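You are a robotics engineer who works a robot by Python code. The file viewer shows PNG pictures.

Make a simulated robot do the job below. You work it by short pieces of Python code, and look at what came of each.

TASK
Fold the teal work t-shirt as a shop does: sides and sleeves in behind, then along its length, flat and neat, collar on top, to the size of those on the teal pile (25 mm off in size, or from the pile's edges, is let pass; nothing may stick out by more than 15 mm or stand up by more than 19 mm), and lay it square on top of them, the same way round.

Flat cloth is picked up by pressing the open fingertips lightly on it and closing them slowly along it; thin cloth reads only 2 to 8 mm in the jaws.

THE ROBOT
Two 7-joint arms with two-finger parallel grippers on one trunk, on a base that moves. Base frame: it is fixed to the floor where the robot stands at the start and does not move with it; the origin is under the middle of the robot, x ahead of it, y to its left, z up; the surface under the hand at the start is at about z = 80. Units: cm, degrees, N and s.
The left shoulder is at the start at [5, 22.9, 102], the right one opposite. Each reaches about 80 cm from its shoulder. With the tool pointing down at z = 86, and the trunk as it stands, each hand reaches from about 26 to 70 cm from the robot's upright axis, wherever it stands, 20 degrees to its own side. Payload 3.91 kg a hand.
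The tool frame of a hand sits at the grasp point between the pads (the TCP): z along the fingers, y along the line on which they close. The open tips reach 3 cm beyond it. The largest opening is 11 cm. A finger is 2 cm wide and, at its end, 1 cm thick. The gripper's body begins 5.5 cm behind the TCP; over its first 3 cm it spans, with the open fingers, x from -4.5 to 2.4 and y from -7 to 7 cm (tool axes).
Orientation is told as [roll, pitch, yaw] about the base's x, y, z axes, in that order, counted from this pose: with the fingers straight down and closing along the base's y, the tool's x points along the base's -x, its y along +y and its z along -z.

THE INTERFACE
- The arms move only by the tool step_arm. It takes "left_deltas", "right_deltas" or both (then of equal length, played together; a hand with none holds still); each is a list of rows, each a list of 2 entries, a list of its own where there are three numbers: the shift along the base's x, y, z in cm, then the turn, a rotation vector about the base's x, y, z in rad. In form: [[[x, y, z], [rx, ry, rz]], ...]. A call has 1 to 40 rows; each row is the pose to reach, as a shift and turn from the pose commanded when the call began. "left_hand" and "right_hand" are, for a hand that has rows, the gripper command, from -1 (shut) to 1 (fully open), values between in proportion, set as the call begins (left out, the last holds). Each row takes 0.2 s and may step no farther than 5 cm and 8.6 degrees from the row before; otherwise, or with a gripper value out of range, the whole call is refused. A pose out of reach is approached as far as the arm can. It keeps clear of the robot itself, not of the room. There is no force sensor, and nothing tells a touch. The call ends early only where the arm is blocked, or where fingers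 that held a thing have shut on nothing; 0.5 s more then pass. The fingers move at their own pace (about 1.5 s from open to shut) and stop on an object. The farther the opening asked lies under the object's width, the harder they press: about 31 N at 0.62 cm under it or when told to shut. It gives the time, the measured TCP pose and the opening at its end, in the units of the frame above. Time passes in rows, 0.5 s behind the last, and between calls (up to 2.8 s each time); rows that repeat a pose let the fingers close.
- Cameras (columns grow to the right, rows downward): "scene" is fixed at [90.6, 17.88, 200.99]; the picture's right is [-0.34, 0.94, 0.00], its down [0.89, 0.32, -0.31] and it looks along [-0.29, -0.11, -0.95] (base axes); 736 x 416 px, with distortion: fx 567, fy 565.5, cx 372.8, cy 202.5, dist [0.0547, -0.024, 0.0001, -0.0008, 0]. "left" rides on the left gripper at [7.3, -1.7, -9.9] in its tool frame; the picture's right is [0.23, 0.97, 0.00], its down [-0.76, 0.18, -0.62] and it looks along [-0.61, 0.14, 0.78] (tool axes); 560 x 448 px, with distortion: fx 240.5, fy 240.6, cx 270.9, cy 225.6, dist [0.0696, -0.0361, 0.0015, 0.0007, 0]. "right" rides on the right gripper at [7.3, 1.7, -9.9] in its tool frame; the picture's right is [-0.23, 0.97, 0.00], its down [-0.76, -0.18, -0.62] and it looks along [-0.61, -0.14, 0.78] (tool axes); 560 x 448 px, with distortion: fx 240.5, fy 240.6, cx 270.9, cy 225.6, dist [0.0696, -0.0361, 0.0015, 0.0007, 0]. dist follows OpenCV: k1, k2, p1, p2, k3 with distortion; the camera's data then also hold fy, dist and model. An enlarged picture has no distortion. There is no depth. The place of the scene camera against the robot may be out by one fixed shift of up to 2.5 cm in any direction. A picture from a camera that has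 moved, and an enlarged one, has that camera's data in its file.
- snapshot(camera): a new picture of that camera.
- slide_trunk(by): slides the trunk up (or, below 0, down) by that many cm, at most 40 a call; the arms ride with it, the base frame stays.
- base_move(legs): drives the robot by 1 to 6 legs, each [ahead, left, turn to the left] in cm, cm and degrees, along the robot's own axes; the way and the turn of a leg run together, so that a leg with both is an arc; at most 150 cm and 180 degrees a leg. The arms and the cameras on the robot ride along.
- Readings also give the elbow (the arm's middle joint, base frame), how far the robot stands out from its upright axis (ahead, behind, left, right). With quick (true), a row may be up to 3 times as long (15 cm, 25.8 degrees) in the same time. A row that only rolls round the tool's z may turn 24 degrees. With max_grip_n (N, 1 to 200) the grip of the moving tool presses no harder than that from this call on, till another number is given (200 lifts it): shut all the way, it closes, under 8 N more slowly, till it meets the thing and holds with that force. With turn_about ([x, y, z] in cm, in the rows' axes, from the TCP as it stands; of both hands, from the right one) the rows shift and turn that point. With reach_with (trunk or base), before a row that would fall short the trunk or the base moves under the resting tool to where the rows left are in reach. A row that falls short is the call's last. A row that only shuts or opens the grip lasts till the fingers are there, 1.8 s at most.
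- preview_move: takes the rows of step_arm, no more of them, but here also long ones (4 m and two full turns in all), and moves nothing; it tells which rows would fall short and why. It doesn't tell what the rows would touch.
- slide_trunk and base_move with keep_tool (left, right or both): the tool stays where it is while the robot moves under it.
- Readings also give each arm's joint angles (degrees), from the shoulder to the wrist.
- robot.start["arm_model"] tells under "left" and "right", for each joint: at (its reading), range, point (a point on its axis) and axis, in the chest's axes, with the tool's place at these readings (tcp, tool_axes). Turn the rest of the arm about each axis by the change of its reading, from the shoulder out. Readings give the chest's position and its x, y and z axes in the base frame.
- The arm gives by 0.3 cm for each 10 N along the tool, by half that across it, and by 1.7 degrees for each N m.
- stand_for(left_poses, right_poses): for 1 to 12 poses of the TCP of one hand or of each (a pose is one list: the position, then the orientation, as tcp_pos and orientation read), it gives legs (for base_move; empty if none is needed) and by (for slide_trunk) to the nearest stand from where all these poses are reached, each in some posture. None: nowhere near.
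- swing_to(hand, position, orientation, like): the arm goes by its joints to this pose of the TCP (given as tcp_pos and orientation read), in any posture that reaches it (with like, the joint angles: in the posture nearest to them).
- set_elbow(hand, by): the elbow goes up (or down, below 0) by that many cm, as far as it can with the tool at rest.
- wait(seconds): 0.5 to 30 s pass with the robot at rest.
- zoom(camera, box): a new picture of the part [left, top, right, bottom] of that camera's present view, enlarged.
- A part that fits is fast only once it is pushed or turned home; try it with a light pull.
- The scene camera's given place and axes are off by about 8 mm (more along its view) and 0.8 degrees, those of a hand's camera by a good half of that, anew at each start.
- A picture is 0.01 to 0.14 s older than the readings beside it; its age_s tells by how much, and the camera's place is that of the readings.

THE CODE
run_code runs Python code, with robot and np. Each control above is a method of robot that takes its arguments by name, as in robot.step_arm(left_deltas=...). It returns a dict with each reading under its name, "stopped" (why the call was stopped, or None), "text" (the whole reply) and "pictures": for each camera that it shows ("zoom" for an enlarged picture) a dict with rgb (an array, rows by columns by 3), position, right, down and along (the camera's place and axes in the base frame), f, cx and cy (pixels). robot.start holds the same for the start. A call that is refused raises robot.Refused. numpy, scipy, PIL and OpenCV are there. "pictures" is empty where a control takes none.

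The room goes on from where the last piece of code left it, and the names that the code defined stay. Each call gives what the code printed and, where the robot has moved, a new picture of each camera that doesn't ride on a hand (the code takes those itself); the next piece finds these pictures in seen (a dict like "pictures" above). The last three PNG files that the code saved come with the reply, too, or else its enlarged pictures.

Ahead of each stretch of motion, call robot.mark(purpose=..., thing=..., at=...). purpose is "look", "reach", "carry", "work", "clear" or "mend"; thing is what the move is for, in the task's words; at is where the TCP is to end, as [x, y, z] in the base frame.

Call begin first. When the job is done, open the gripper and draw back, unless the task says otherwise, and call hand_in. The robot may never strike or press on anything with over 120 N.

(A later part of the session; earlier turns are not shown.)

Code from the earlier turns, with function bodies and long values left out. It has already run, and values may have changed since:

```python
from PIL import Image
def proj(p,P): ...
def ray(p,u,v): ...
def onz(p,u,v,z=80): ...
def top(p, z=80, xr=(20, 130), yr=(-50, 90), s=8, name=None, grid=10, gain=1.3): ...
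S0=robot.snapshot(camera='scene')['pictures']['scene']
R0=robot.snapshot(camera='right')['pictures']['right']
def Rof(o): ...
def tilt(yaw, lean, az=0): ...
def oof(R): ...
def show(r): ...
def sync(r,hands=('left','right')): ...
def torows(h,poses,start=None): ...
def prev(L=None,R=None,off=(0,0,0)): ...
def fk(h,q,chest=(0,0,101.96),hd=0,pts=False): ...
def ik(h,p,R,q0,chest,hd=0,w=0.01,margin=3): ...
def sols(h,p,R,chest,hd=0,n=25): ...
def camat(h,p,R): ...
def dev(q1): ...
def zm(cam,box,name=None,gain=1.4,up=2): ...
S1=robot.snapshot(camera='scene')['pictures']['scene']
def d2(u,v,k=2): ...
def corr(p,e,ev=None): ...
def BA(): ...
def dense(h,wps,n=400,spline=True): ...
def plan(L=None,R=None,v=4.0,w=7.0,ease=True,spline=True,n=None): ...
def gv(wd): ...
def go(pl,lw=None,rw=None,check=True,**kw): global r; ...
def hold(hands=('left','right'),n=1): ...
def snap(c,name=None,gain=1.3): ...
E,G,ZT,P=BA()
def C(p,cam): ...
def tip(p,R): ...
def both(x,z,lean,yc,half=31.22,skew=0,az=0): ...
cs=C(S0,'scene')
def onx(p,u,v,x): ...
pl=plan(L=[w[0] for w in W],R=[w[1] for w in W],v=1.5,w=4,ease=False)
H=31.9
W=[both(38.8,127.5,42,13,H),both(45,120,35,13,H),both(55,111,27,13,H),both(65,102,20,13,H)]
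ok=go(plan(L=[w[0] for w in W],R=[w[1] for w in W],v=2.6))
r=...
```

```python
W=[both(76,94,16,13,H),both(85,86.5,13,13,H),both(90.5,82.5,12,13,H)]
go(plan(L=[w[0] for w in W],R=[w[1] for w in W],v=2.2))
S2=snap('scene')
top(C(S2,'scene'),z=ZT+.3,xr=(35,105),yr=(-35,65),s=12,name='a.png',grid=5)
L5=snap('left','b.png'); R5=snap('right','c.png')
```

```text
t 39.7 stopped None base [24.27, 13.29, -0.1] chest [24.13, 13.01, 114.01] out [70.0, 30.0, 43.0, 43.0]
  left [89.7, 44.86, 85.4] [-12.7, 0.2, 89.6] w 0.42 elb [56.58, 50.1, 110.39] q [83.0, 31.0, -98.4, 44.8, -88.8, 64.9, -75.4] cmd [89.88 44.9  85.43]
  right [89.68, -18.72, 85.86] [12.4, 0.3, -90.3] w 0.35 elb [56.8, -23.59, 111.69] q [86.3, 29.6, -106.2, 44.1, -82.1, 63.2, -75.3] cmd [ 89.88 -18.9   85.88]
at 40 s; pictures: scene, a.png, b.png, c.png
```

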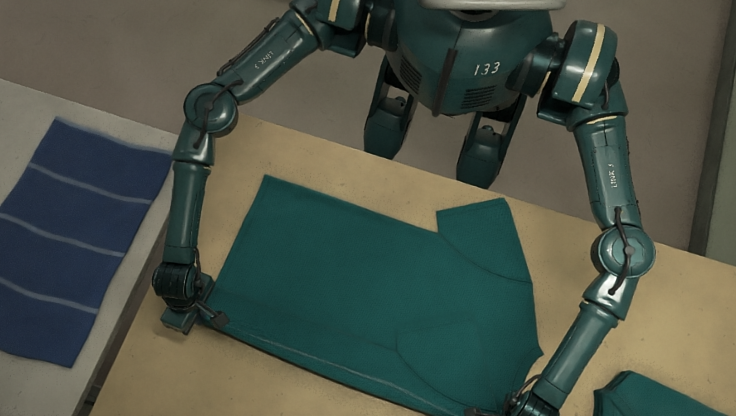

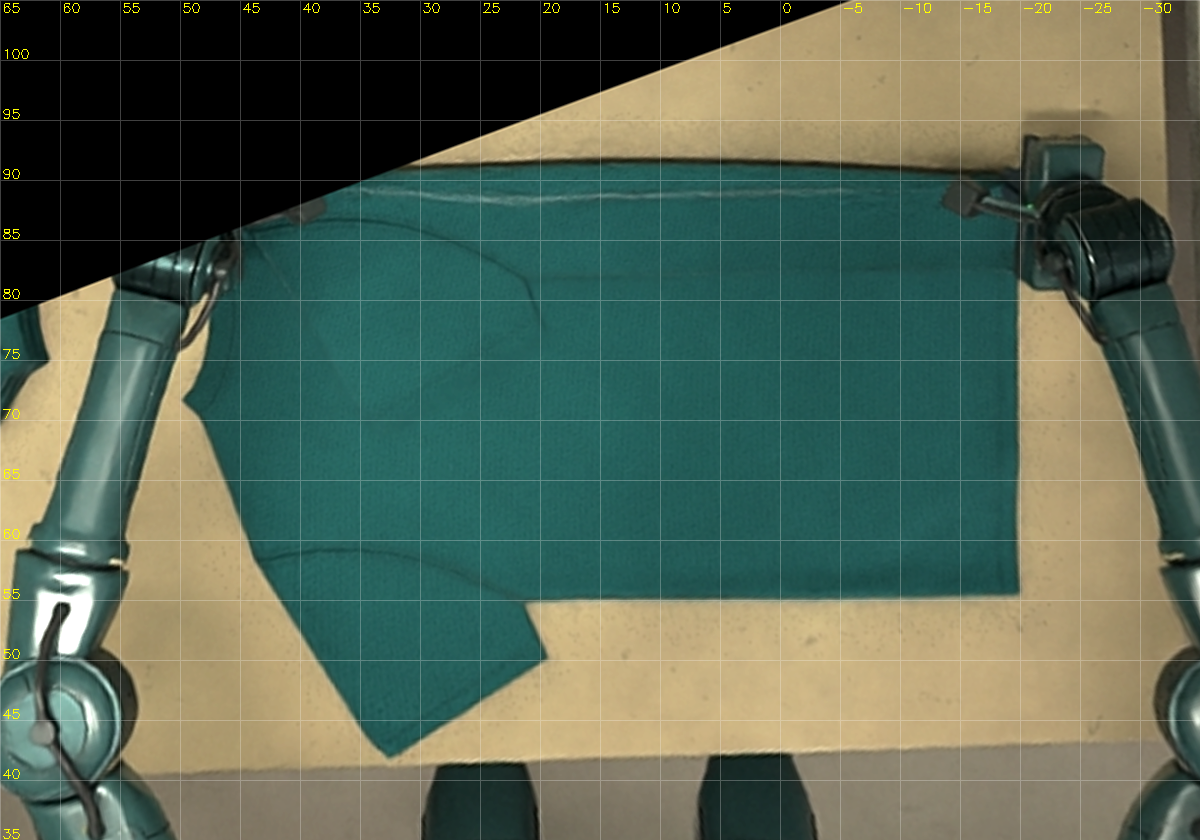

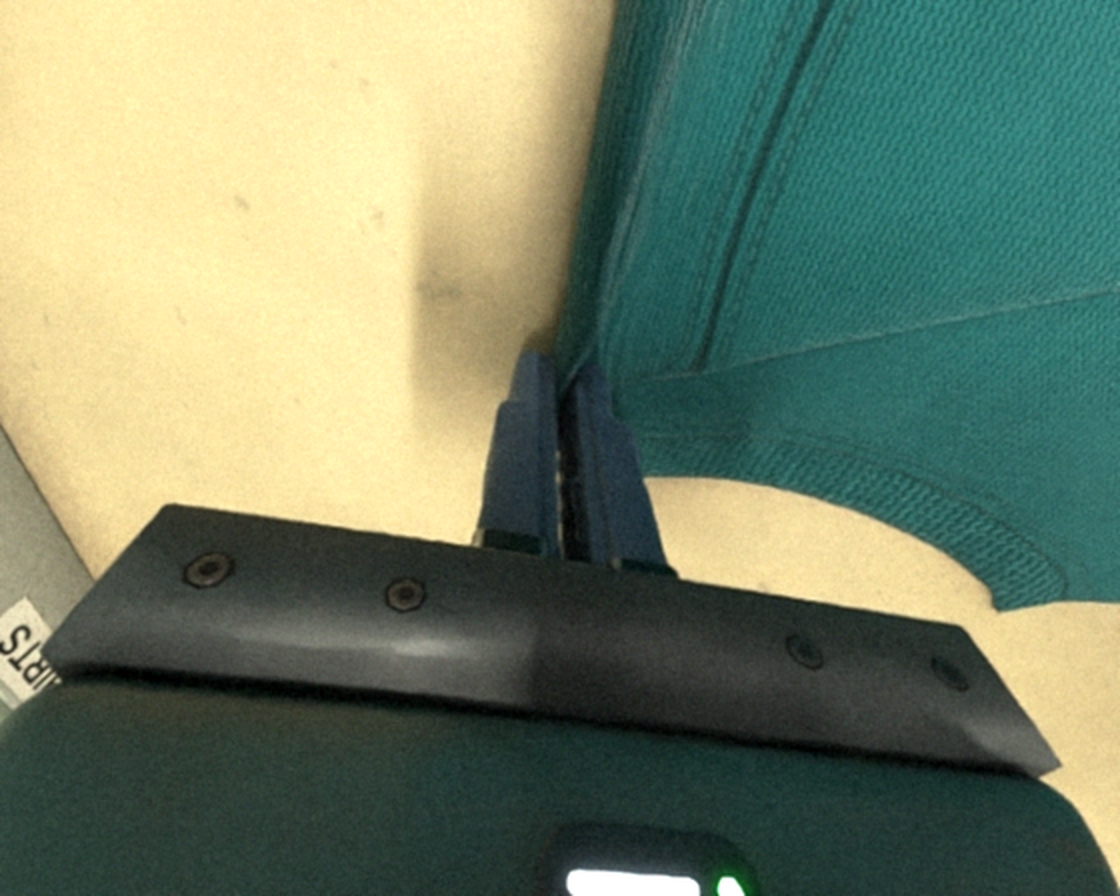

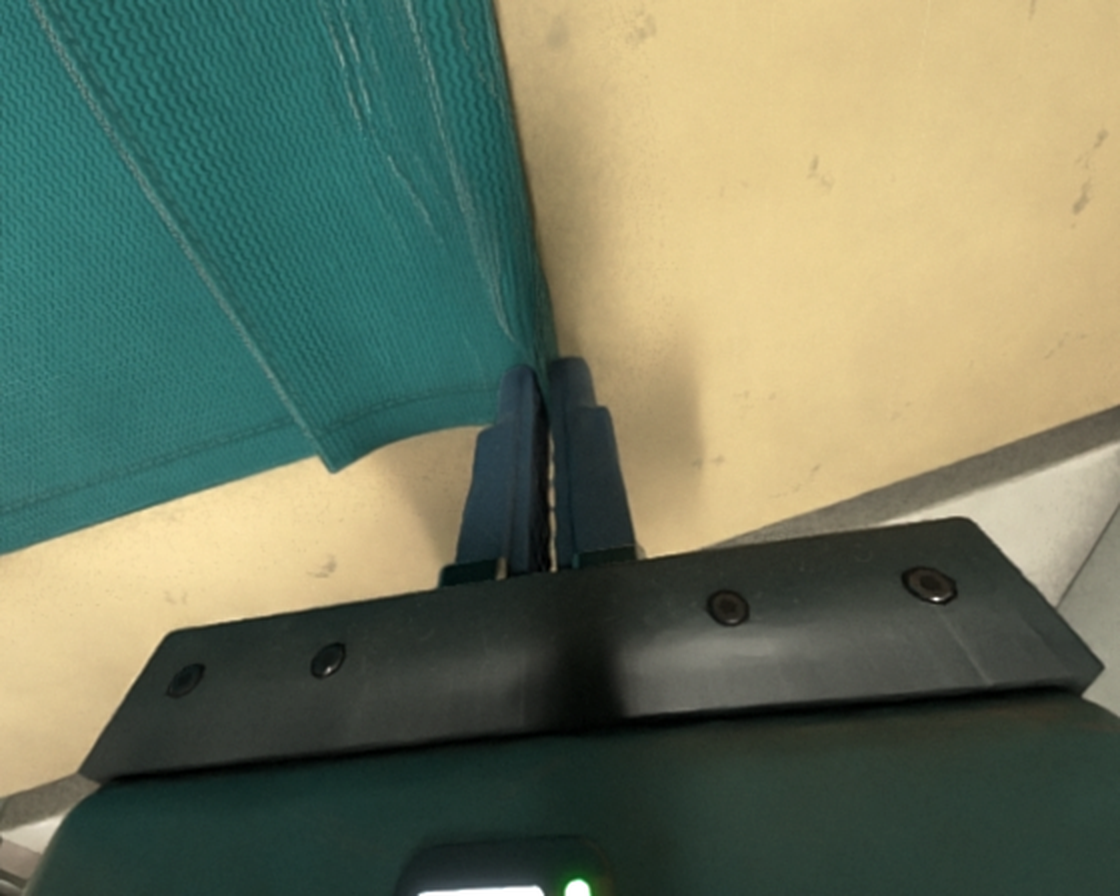

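```python
W=[both(91.0,81.5,12,13,31.4)]
go(plan(L=[w[0] for w in W],R=[w[1] for w in W],v=1,ease=False))
robot.mark(purpose='clear',thing='teal work t-shirt',at=[89,44.4,92])
W=[both(91.2,81.6,12,13,31.4),both(91.6,81.8,13,13,31.4),both(92.0,82.3,14,13,31.4),both(92.3,83.5,15,13,31.4),both(92,86,15,13,31.4),both(90.5,89,13,13,31.4)]
go({'left':[w[0] for w in W],'right':[w[1] for w in W]},lw=4,rw=4)
S2=snap('scene')
top(C(S2,'scene'),z=ZT+.3,xr=(35,105),yr=(-35,65),s=12,name='a.png',grid=5)
L5=snap('left','b.png'); R5=snap('right','c.png')
```

```text
t 40.9 stopped None base [24.27, 13.29, -0.1] chest [24.13, 13.0, 114.01] out [70.0, 30.0, 42.0, 42.0]
  left [90.3, 44.41, 84.4] [-12.7, 0.1, 89.7] w 0.42 elb [57.08, 48.79, 109.7] q [81.7, 28.4, -98.1, 40.6, -88.4, 64.2, -76.9] cmd [90.38 44.4  84.43]
  right [90.21, -18.32, 84.89] [12.4, 0.2, -90.3] w 0.35 elb [57.31, -22.5, 110.9] q [84.9, 27.3, -105.8, 40.3, -81.7, 62.7, -76.7] cmd [ 90.38 -18.4   84.88]
t 42.6 stopped None base [24.27, 13.29, -0.1] chest [24.17, 12.99, 114.01] out [70.0, 30.0, 44.0, 44.0]
  left [89.73, 44.39, 91.93] [-13.5, 0.1, 89.6] w 4.03 elb [56.2, 51.29, 113.6] q [89.6, 33.6, -97.7, 50.7, -89.2, 70.7, -72.3] cmd [89.83 44.4  91.92]
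  right [89.73, -18.38, 92.34] [13.2, -0.1, -89.9] w 4.06 elb [56.31, -24.79, 115.01] q [93.2, 32.1, -105.5, 49.7, -82.9, 68.7, -72.8] cmd [ 89.83 -18.4   92.37]
at 43 s; pictures: scene, a.png, b.png, c.png
```

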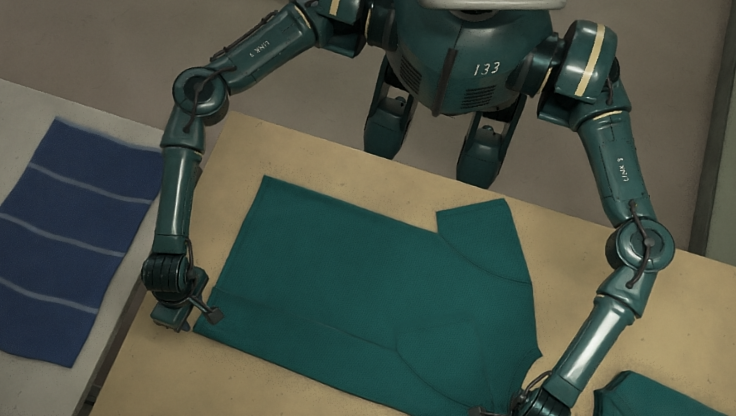

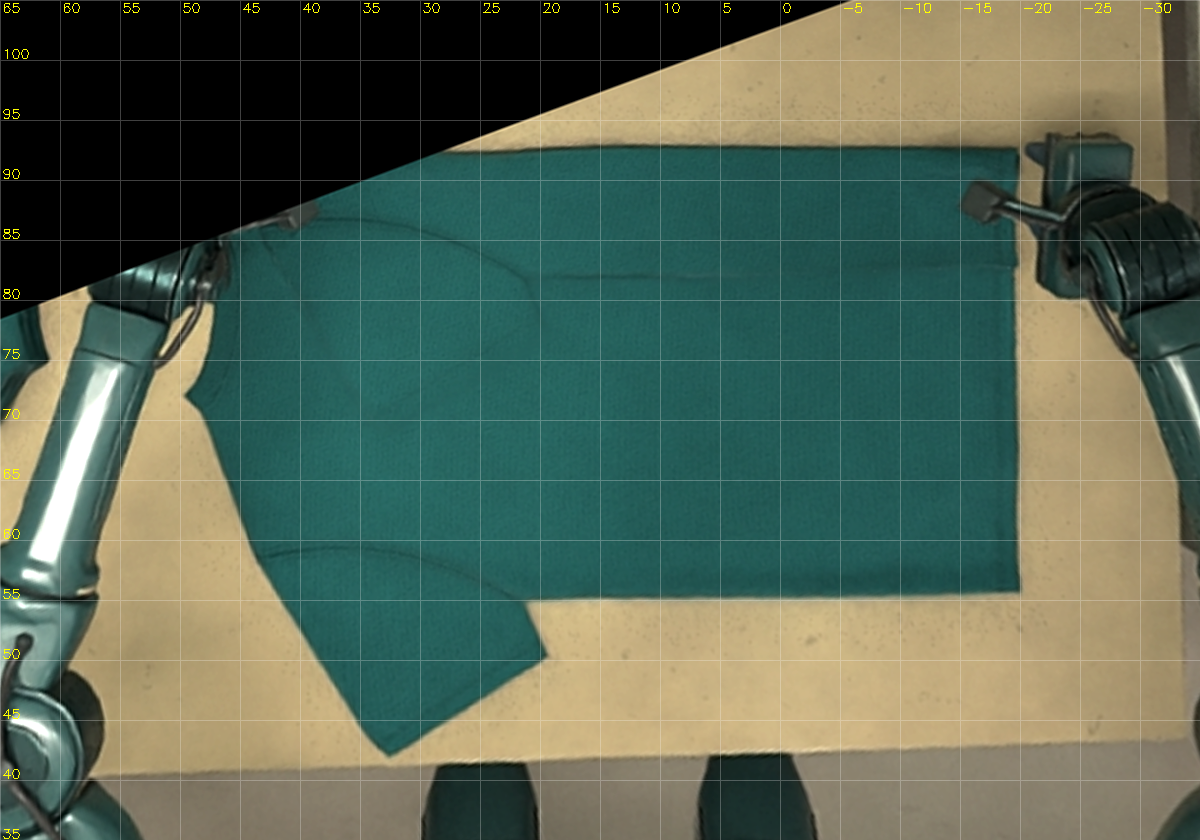

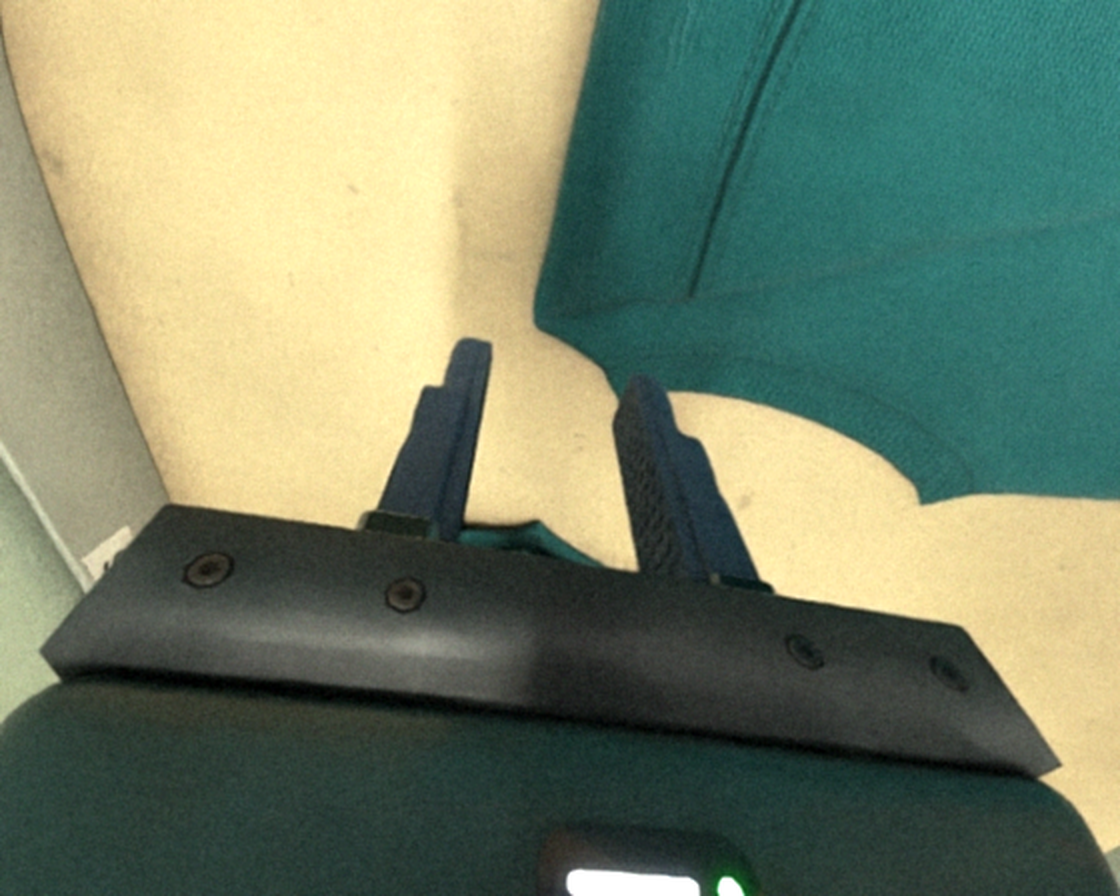

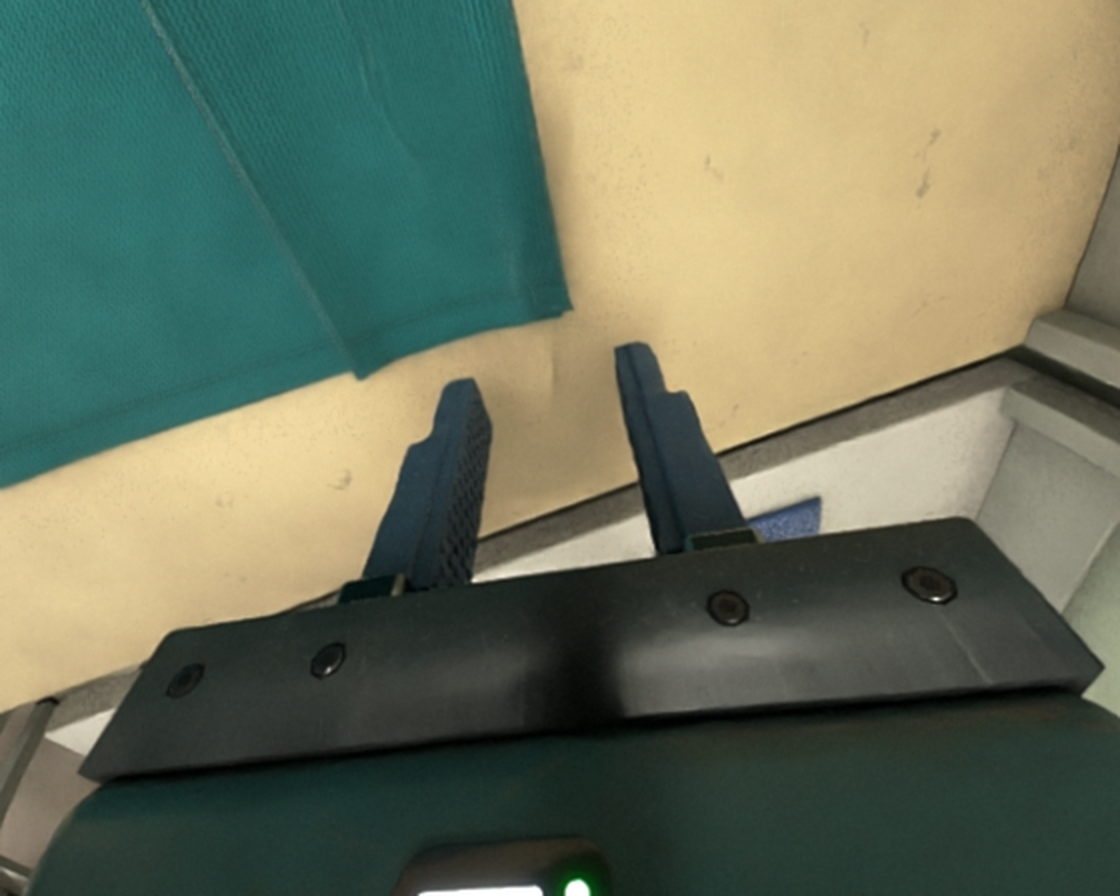

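```python
def enh(im,lo=15,hi=120):
    g=im[...,1].astype(float); return np.clip((g-lo)/(hi-lo)*255,0,255).astype(np.uint8)
Za=zm('scene',[330,285,562,416],'a.png',gain=2.0)
Zb=zm('scene',[380,180,592,300])
Zc=zm('scene',[180,160,490,335])
a=top(C(Za,'scene'),z=ZT+.3,xr=(38,98),yr=(10,55),s=15,grid=5,gain=1.8); b=top(C(Zb,'scene'),z=ZT+.3,xr=(38,98),yr=(10,55),s=15,grid=5,gain=1.8)
Image.fromarray(np.hstack([np.maximum(a,b),top(C(L5,'left'),z=ZT+.3,xr=(38,98),yr=(25,65),s=15,grid=5,gain=1.2)])).save('b.png')
a=top(C(Zc,'scene'),z=ZT+.3,xr=(45,100),yr=(-25,15),s=15,grid=5,gain=1.8)
Image.fromarray(np.hstack([a,top(C(R5,'right'),z=ZT+.3,xr=(45,100),yr=(-25,15),s=15,grid=5,gain=1.2)])).save('c.png')
```

```text
at 43 s; pictures: a.png, b.png, c.png
```

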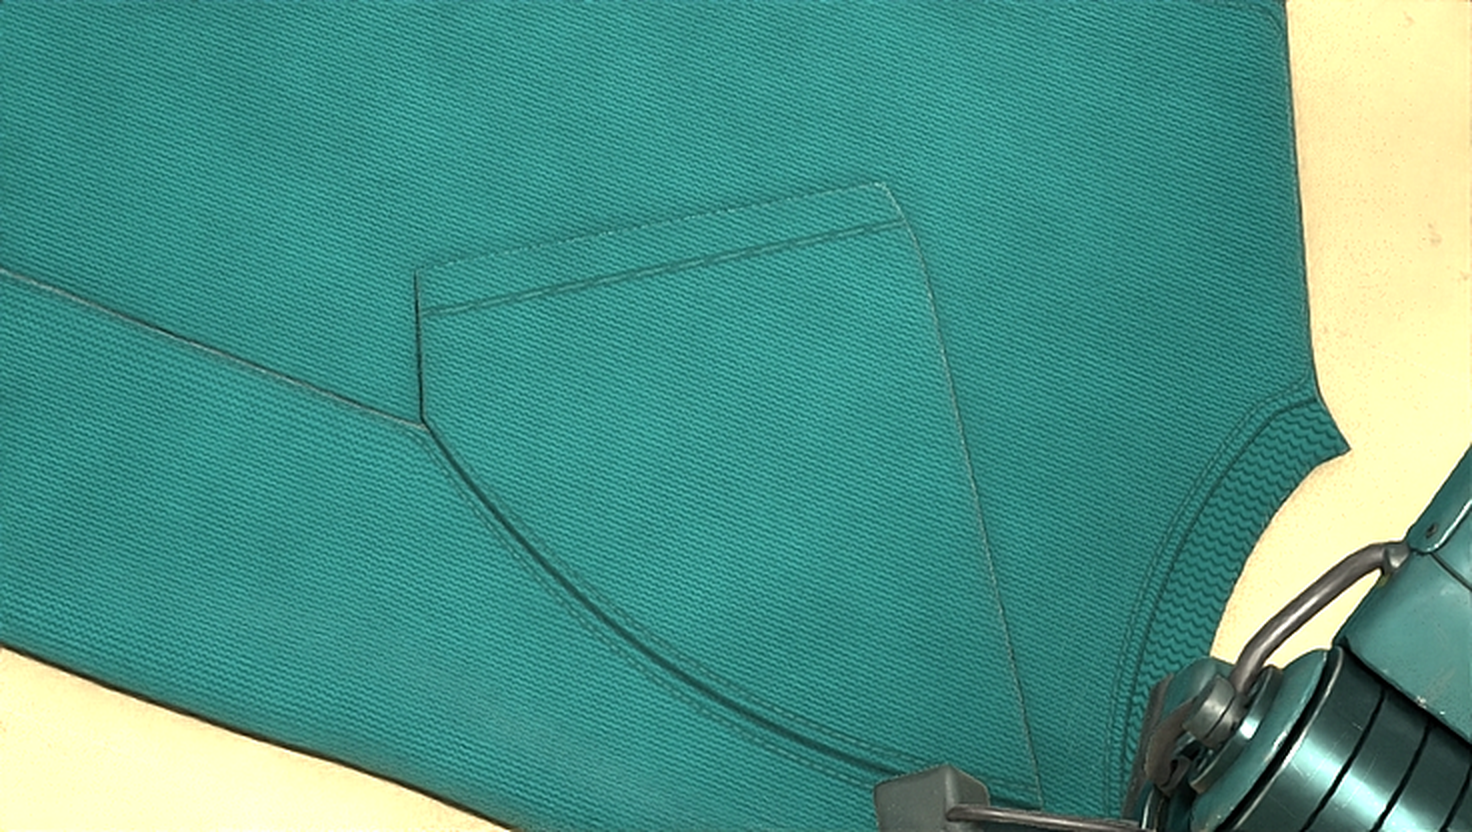

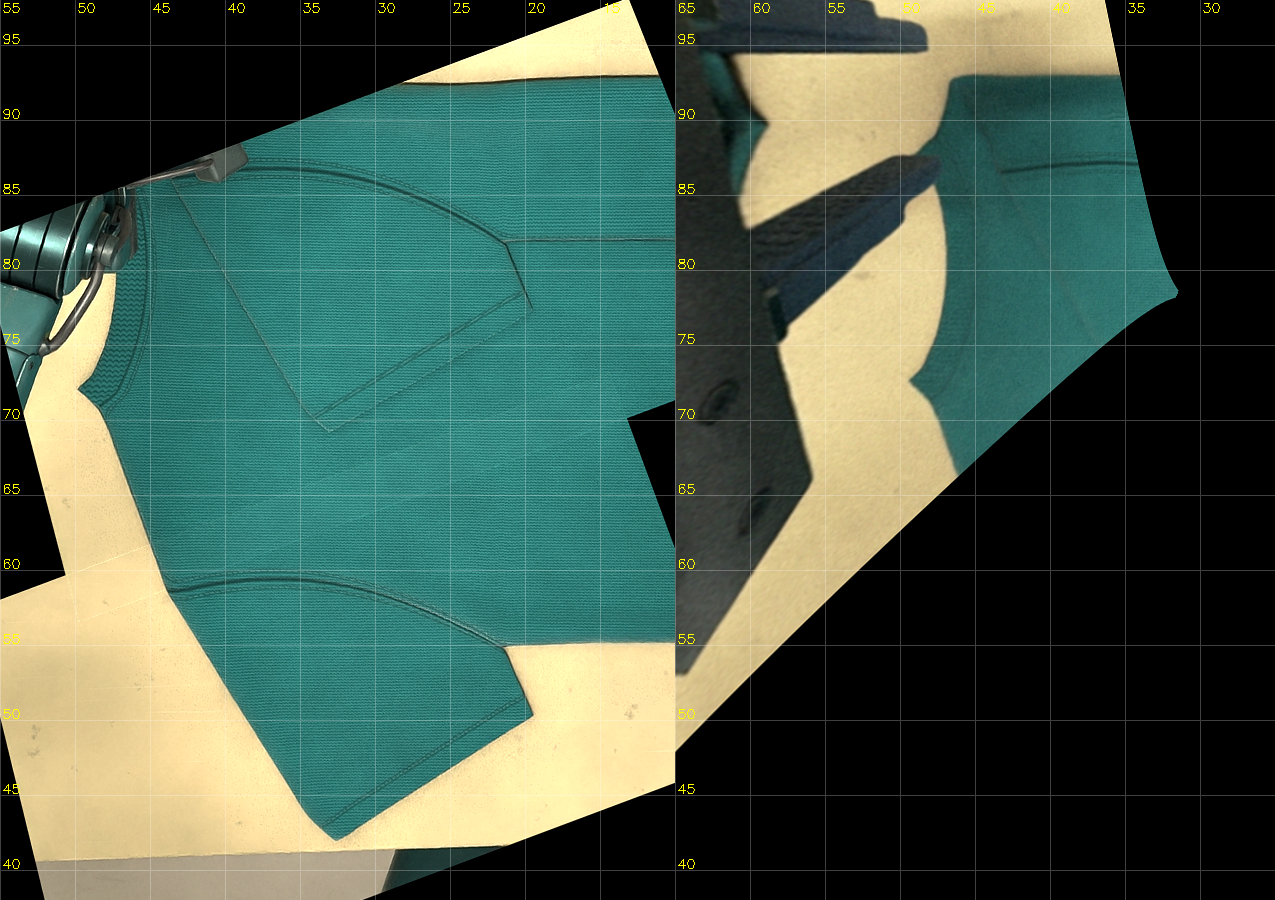

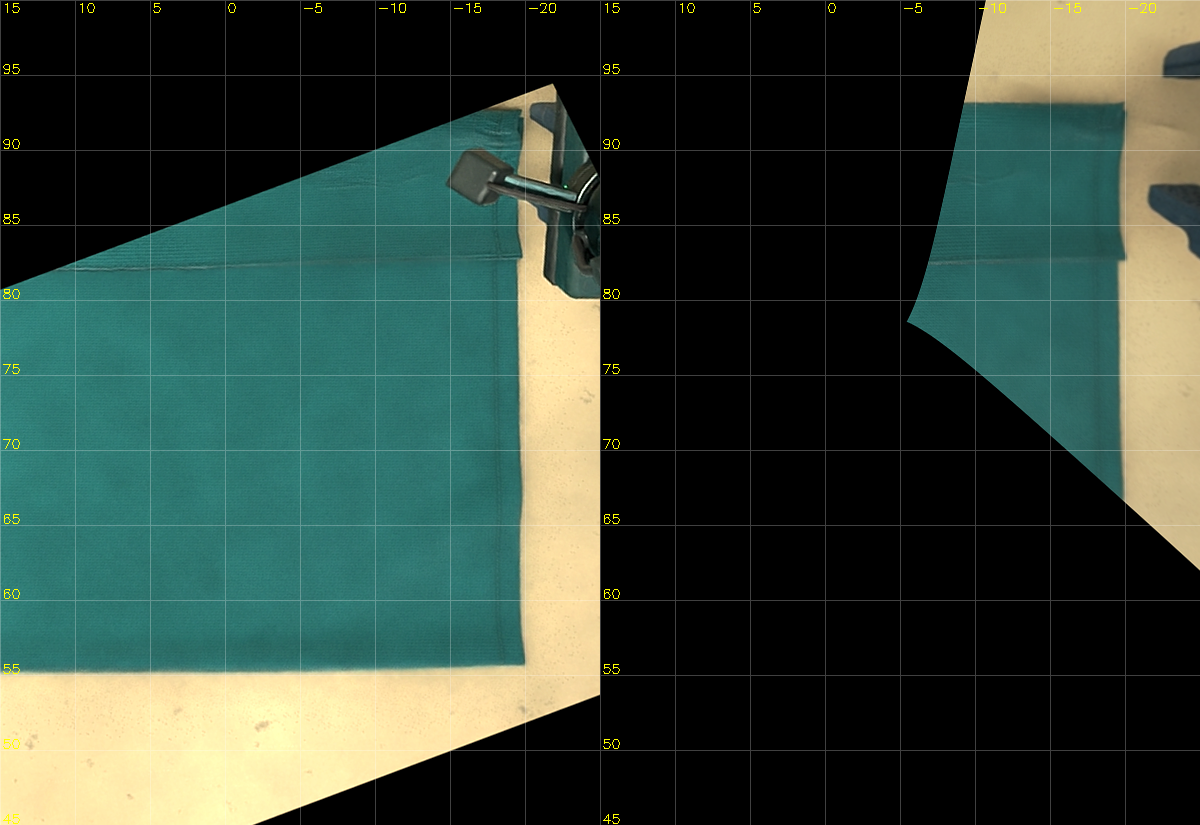

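```python
zm('right',[160,100,320,228],'a.png',gain=1.8); zm('left',[240,90,400,218],'b.png',gain=1.6); zm('scene',[170,270,276,345],'c.png',gain=2.2);
```

```text
at 43 s; pictures: a.png, b.png, c.png
```

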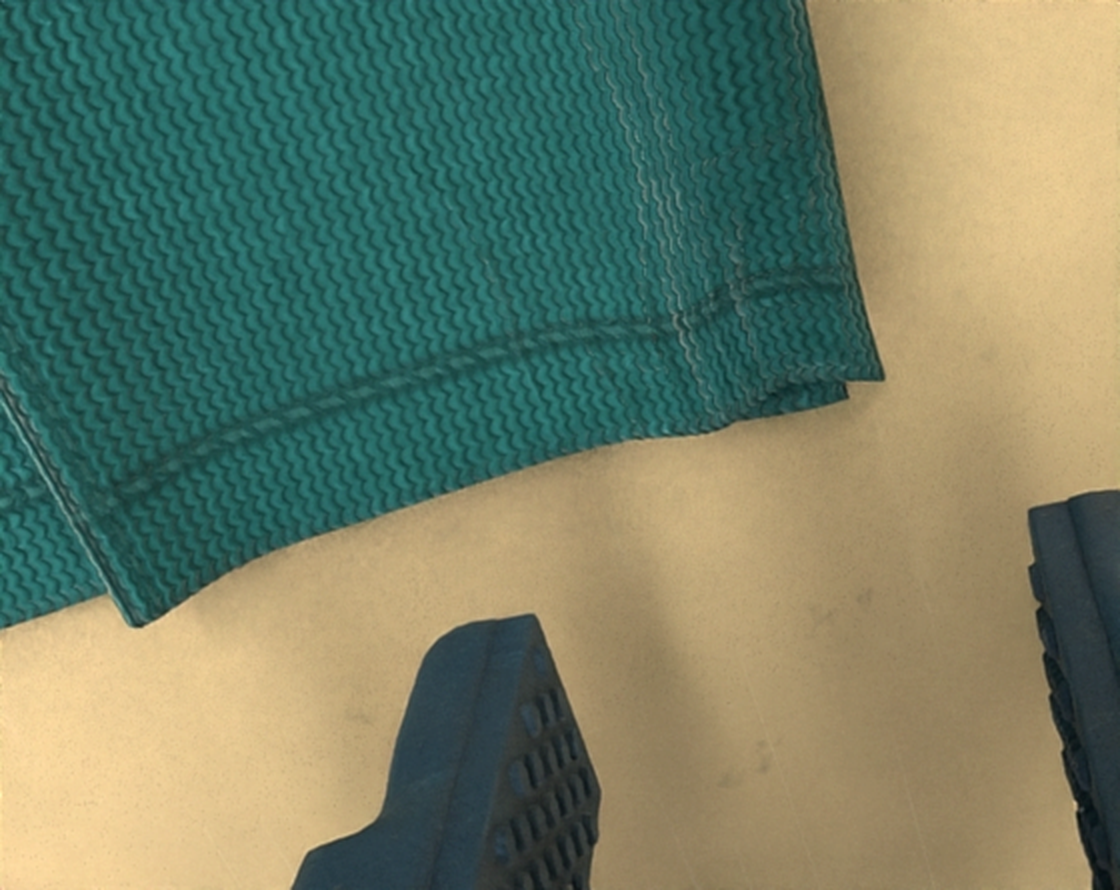

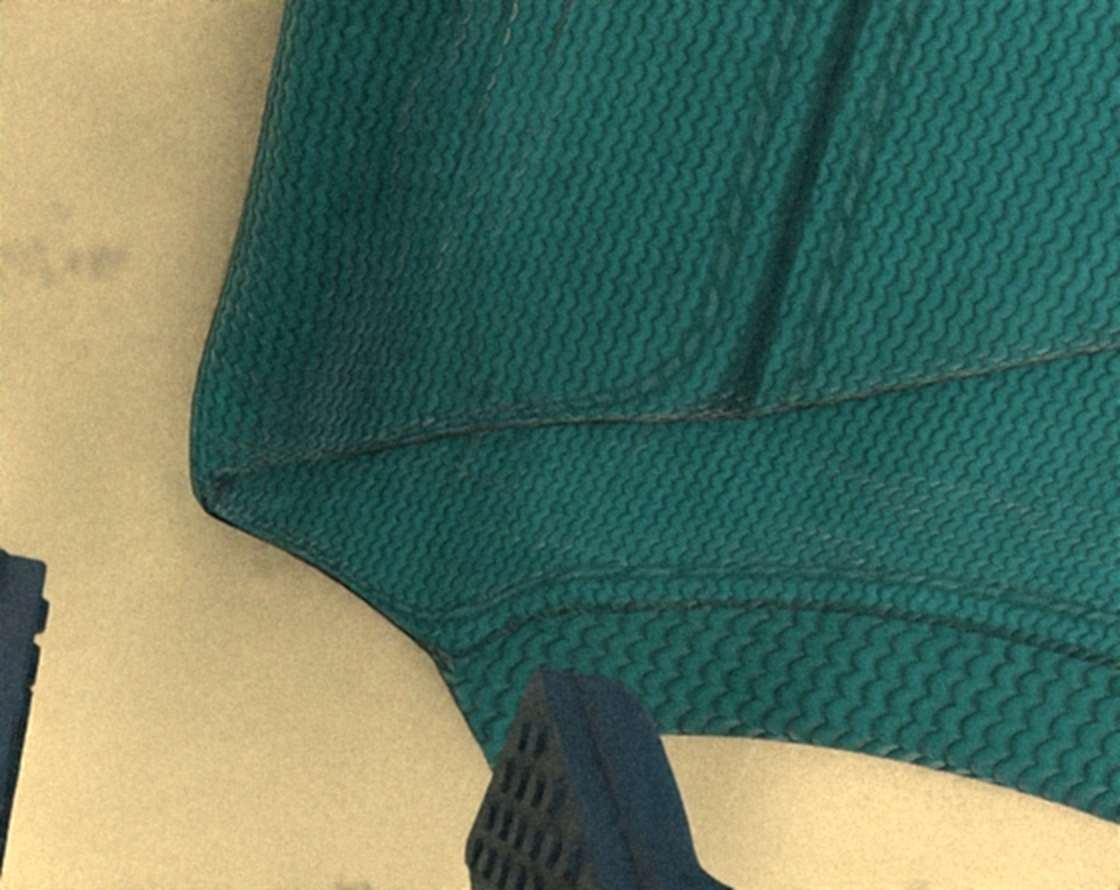

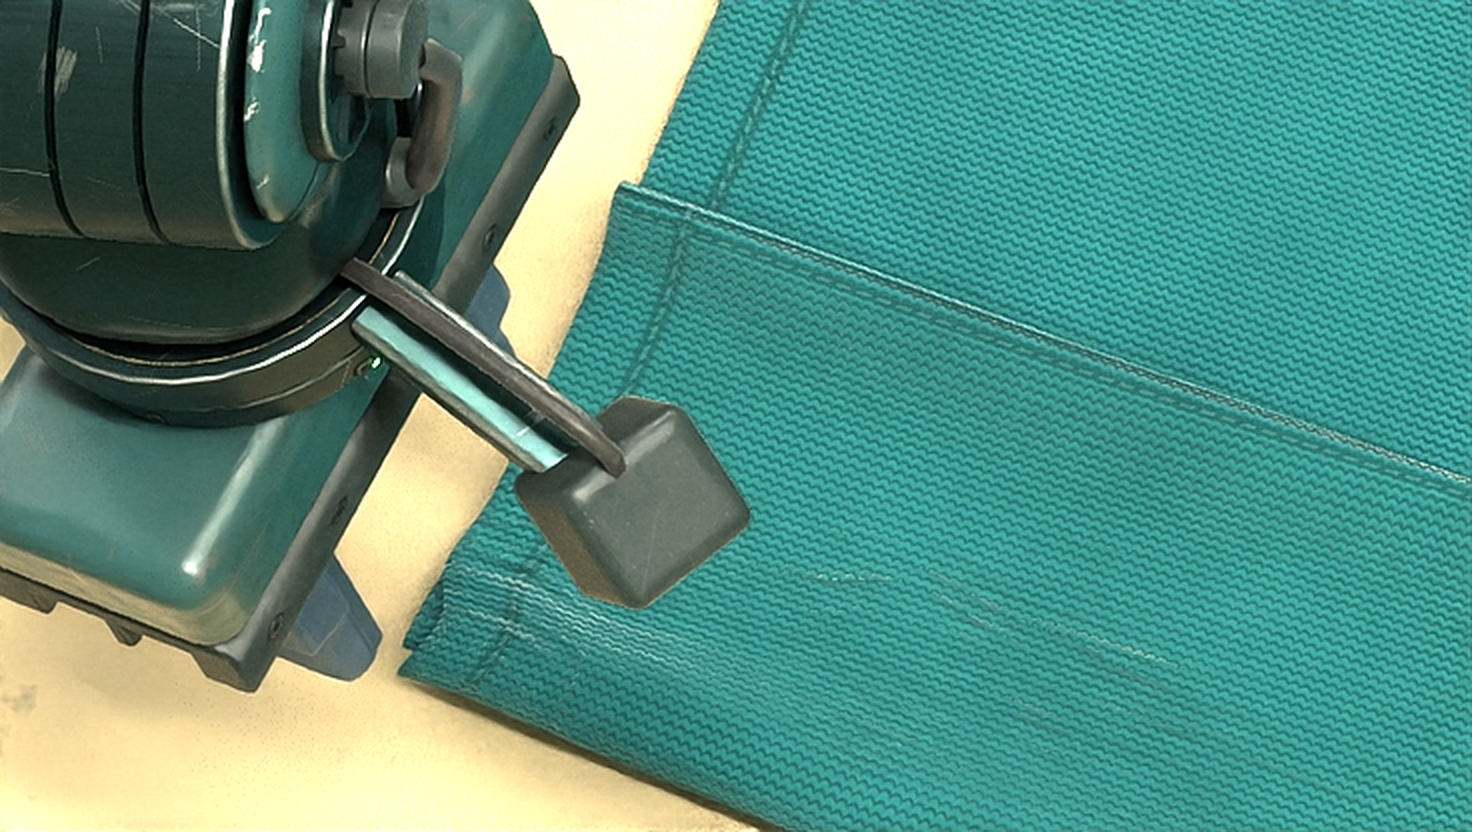

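```python
YL,YR=tilt(90,0),tilt(-90,0)
ch=np.array(r['chest position'])
for dx in (0,-3,-5,-7):
    L=[([65,38,95],YL),([44.2,32.3,88],YL),([44.2,32.3,83],YL),([65,32.3,100],YL),([84.2,32.3,84.3],YL)]
    R=[([70,-18.3,93],YR),([57.4,-18.3,88],YR),([57.4,-18.3,83.3],YR),([65,-18.3,89],YR),([71,-18.3,84.5],tilt(-90,-25))]
    print(dx,prev(L,R,off=np.array([dx,0,0])))
    q,e,a=ik('left',np.array([44.2,32.3,83]),YL,np.array([90,75,-90,135,-92,85,-40.]),ch+[dx,0,0],margin=1); print('  ',q.round(0),round(e,2))
```

```text
0 left hand would fall short: row 2, 3, 4 (row 2: joint 4 at its end (1 is at the shoulder); short by 8.0 cm and 0.0 degrees; another posture of the arm reaches the last pose; with reach_with the robot looks for a place from which the rows are in reach)
   [  65.   58. -103.  143. -123.   82.   -1.] 2.82
-3 left hand would fall short: row 2, 3 (row 2: joint 4 at its end (1 is at the shoulder); short by 4.3 cm and 0.0 degrees; another posture of the arm reaches the last pose; with reach_with the robot looks for a place from which the rows are in reach)
   [  68.   59. -102.  143. -121.   82.   -3.] 0.93
-5 left hand would fall short: row 2 (row 2: joint 4 at its end (1 is at the shoulder); short by 1.8 cm and 0.0 degrees; another posture of the arm reaches the last pose; with reach_with the robot looks for a place from which the rows are in reach)
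   [  69.   60. -101.  142. -119.   81.   -4.] 0.02
-7 left hand would fall short: row 5 (row 5: the arm is stretched; short by 2.0 cm and 0.0 degrees; no clear posture reaches the last pose from here; it does with the base 10.0 cm ahead and 0.0 to the left; it does with the tool turned by [0.0, -30.0, 0.0] degrees about the base axes; with reach_with the robot looks for a place from which the rows are in reach)
   [  71.   59. -100.  139. -117.   81.   -7.] 0.02
at 43 s; pictures: scene
```

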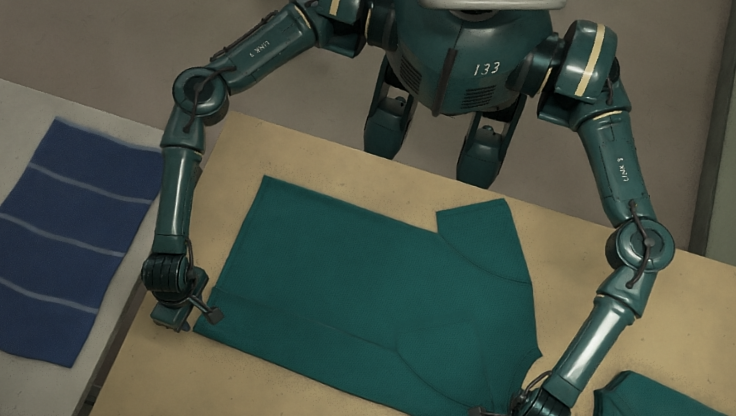

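```python
def arcs(n=12):
    L=[];R=[]
    for th in np.linspace(0,np.pi,n+1)[1:]:
        s=th/np.pi; c=-np.cos(th); sn=np.sin(th)
        # fingertips: from the pinch centre to the place of the cloth's exit after the fold
        xl=44.2+(84.2-44.2)*(0.8*(1+c)/2+0.2*s); zl=80.1+16.8*sn+1.4*s
        xr=57.4+(71.0-57.4)*(0.8*(1+c)/2+0.2*s); zr=80.5+5.8*sn+1.2*s
        L.append(tip([xl,32.3,zl],tilt(90,5*s*s))); R.append(tip([xr,-18.3-0.3*s,zr],tilt(-90,-25*s*s)))
    return L,R
La,Ra=arcs()
for b in ([22,-1],[21,-1],[20,0],[21,-2.5]):
    L=[([65+b[0]-24,38,95],YL),([46,32.3,88],YL),([44.2,32.3,85],YL),([44.2,32.3,83],YL)]+La
    R=[([70,-18.3,93],YR),([57.4,-18.3,88],YR),([57.4,-18.3,85],YR),([57.4,-18.3,83.3],YR)]+Ra
    print(b,prev(L,R,off=np.array([b[0]-24.13,b[1]-13,0])))
cs=C(S1,'scene'); print('knees at base 6.8,18.2',[[onz(cs,u,v,z).round(1) for u,v in[(384,152),(416,166)]] for z in (42,50)])
c=C(R0,'right'); print('leg foot',[onz(c,u/2,v/2,0).round(1) for u,v in[(452,160),(466,172)]])
```

```text
[22, -1] left hand would fall short: row 3, 5 (row 3: joint 4 at its end (1 is at the shoulder); short by 2.4 cm and 0.0 degrees; another posture of the arm reaches the last pose; with reach_with the robot looks for a place from which the rows are in reach)
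[21, -1] every row is in reach
[20, 0] every row is in reach
[21, -2.5] every row is in reach
knees at base 6.8,18.2 [[array([25.2, -1.1, 42. ]), array([26.1,  9.5, 42. ])], [array([28.4, -0.1, 50. ]), array([29.3, 10. , 50. ])]]
leg foot [array([ 45.9, -29.9,   0. ]), array([ 48.7, -27.7,   0. ])]
at 43 s; pictures: scene
```

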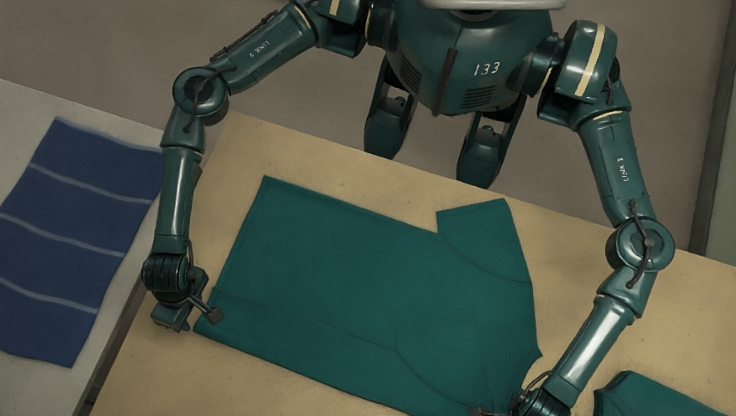

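```python
robot.mark(purpose='reach',thing='teal work t-shirt',at=[44.2,32.3,83.1])
r=robot.base_move(legs=[[-3.5,-14.2,0]]); sync(r); show(r)
go(plan(L=[([62,32,92],tilt(90,4)),([44.3,32.3,86.5],YL)],R=[([70,-24,92],tilt(-90,4)),([57.4,-18.3,87],YR)],v=4.2))
L6=snap('left','b.png'); R6=snap('right','c.png')
a=top(C(L6,'left'),z=ZT+.2,xr=(36,62),yr=(22,46),s=24,grid=2,gain=1.1)
b=top(C(R6,'right'),z=ZT+.2,xr=(46,72),yr=(-30,-6),s=24,grid=2,gain=1.1)
Image.fromarray(np.hstack([a,b])).save('a.png')
```

```text
t 44.7 stopped None base [20.29, -1.02, -0.3] chest [20.58, -1.0, 114.02] out [70.0, 30.0, 44.0, 44.0]
  left [86.22, 30.3, 91.89] [-13.5, 0.1, 89.6] w 4.03 elb [52.71, 37.19, 113.49] q [89.5, 33.5, -97.7, 50.5, -89.2, 70.7, -72.5] cmd [86.22 30.3  91.89]
  right [86.07, -32.49, 92.38] [13.2, -0.1, -90.0] w 4.06 elb [52.72, -38.88, 115.0] q [93.2, 32.1, -105.5, 49.8, -82.9, 68.7, -72.7] cmd [ 86.07 -32.49  92.38]
t 47.9 stopped None base [20.28, -1.05, -0.2] chest [20.58, -1.01, 113.98] out [42.0, 30.0, 60.0, 51.0]
  left [44.27, 32.27, 86.51] [-0.1, 0.1, 89.9] w 4.03 elb [23.8, 52.92, 113.49] q [85.0, 97.1, -108.5, 143.5, -109.0, 75.6, -41.1] cmd [44.3 32.3 86.5]
  right [57.35, -18.26, 86.96] [0.1, -0.1, -90.2] w 4.06 elb [48.09, -45.09, 115.9] q [97.0, 46.0, -114.4, 121.5, -96.2, 71.1, -14.6] cmd [ 57.4 -18.3  87. ]
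at 48 s; pictures: scene, b.png, c.png, a.png
```

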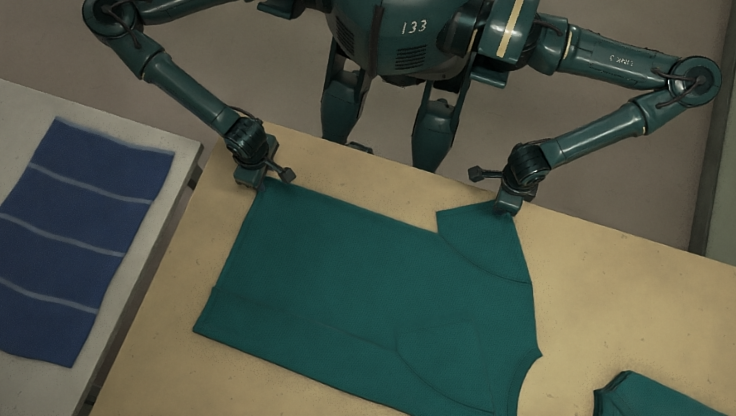

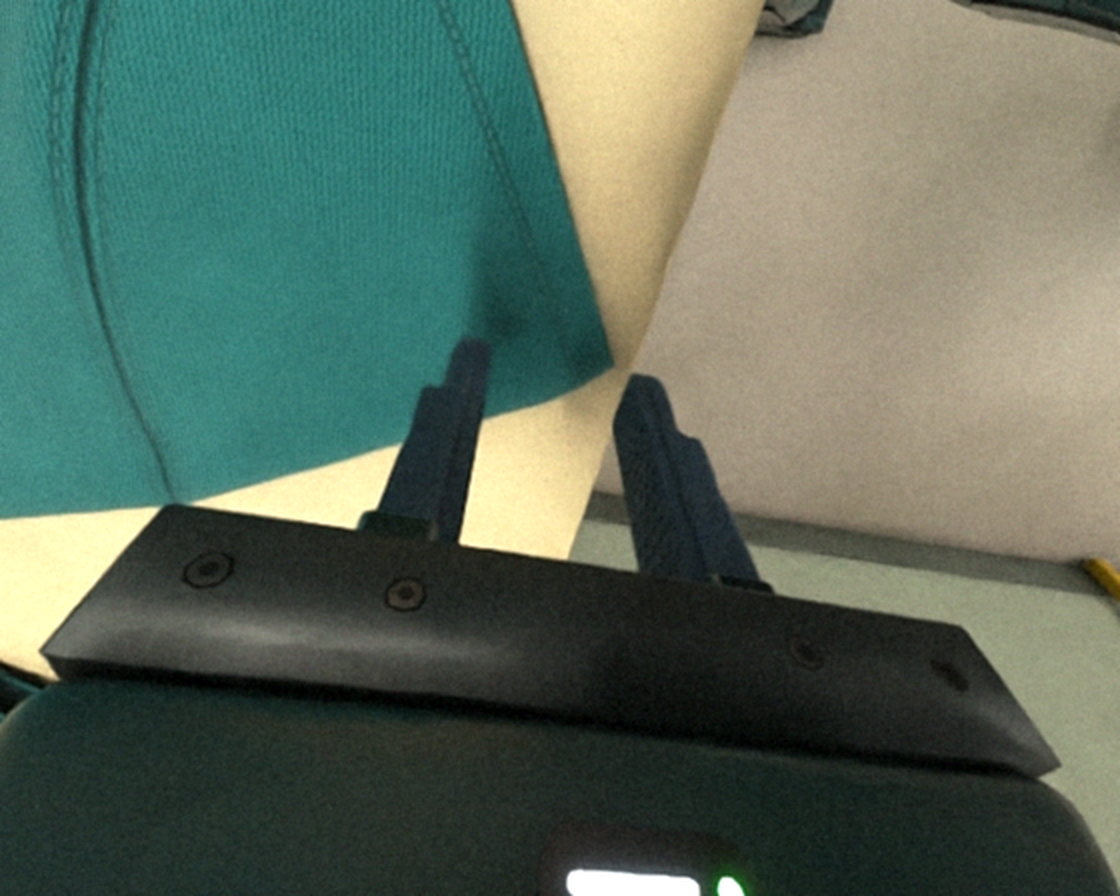

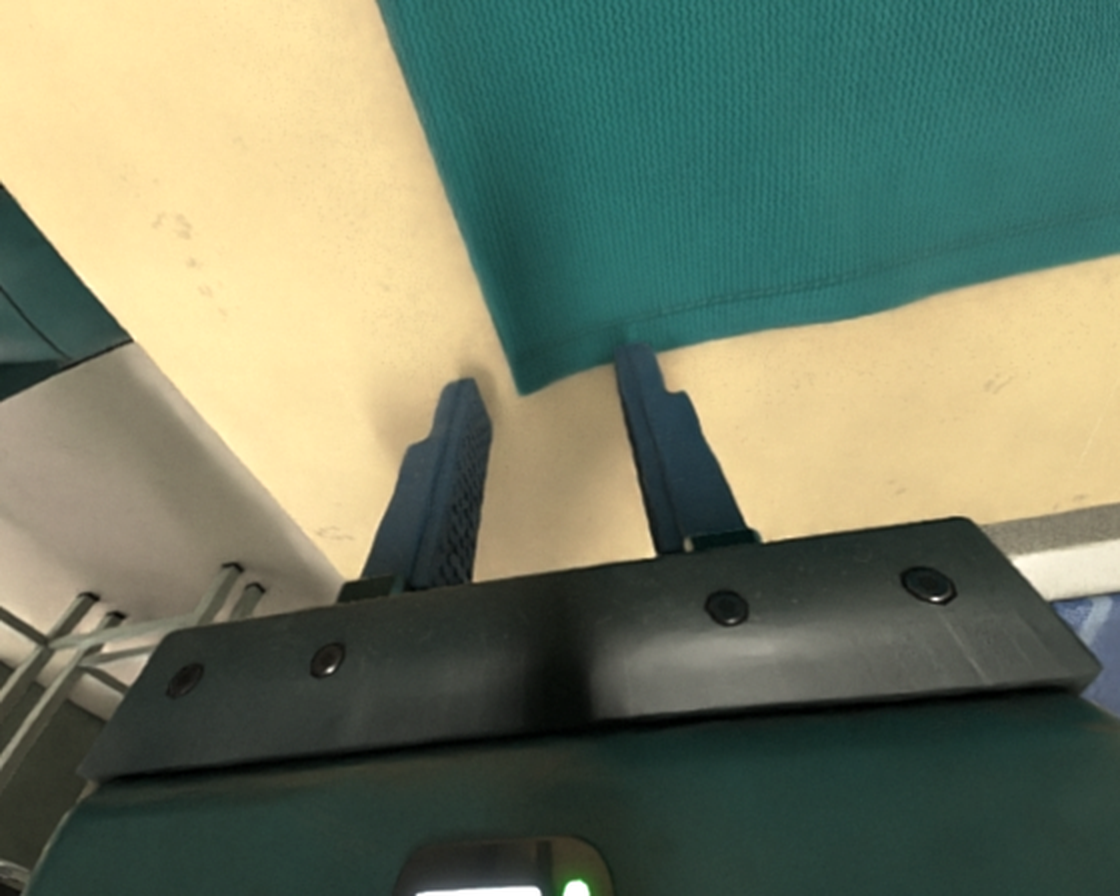

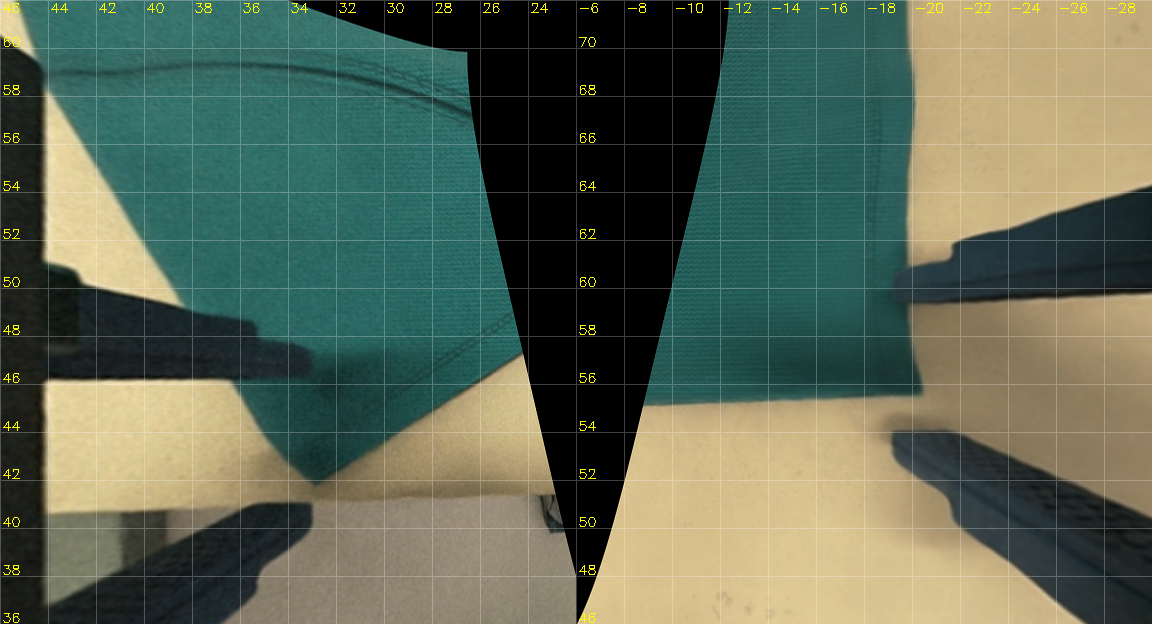

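```python
go(plan(L=[([44.3,32.5,84.2],YL),([44.3,32.5,83.0],YL)],R=[([57.3,-18.2,84.4],YR),([57.3,-18.2,83.2],YR)],v=1.4))
```

```text
t 49.2 stopped None base [20.28, -1.05, -0.2] chest [20.5, -1.05, 114.01] out [42.0, 30.0, 60.0, 50.0]
  left [44.27, 32.48, 83.24] [-0.2, 0.0, 90.0] w 4.03 elb [25.2, 52.91, 113.4] q [80.5, 94.3, -112.2, 140.3, -115.0, 69.7, -39.4] cmd [44.3 32.5 83. ]
  right [57.32, -18.21, 83.38] [0.4, 0.0, -90.2] w 4.03 elb [48.71, -44.5, 113.99] q [92.2, 44.6, -116.2, 119.1, -101.5, 67.8, -13.5] cmd [ 57.3 -18.2  83.2]
at 49 s; pictures: scene
```

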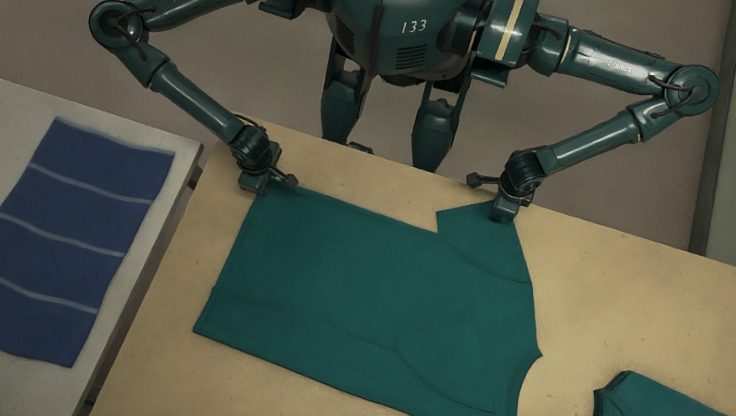

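```python
go(hold(n=4),lw=0,rw=0)
L6=snap('left','a.png'); R6=snap('right','b.png')
```

```text
t 55.0 stopped None base [20.28, -1.05, -0.2] chest [20.54, -1.04, 113.98] out [42.0, 30.0, 60.0, 50.0]
  left [44.3, 32.43, 83.24] [0.0, 0.4, 89.8] w 0.28 elb [25.09, 52.92, 113.3] q [80.5, 94.4, -112.0, 140.3, -114.5, 69.6, -39.9] cmd [44.3 32.5 83. ]
  right [57.4, -18.13, 83.41] [0.2, -0.1, -89.7] w 0.24 elb [48.81, -44.5, 114.08] q [92.3, 44.4, -116.2, 118.9, -101.2, 67.9, -14.1] cmd [ 57.3 -18.2  83.2]
at 55 s; pictures: scene, a.png, b.png
```

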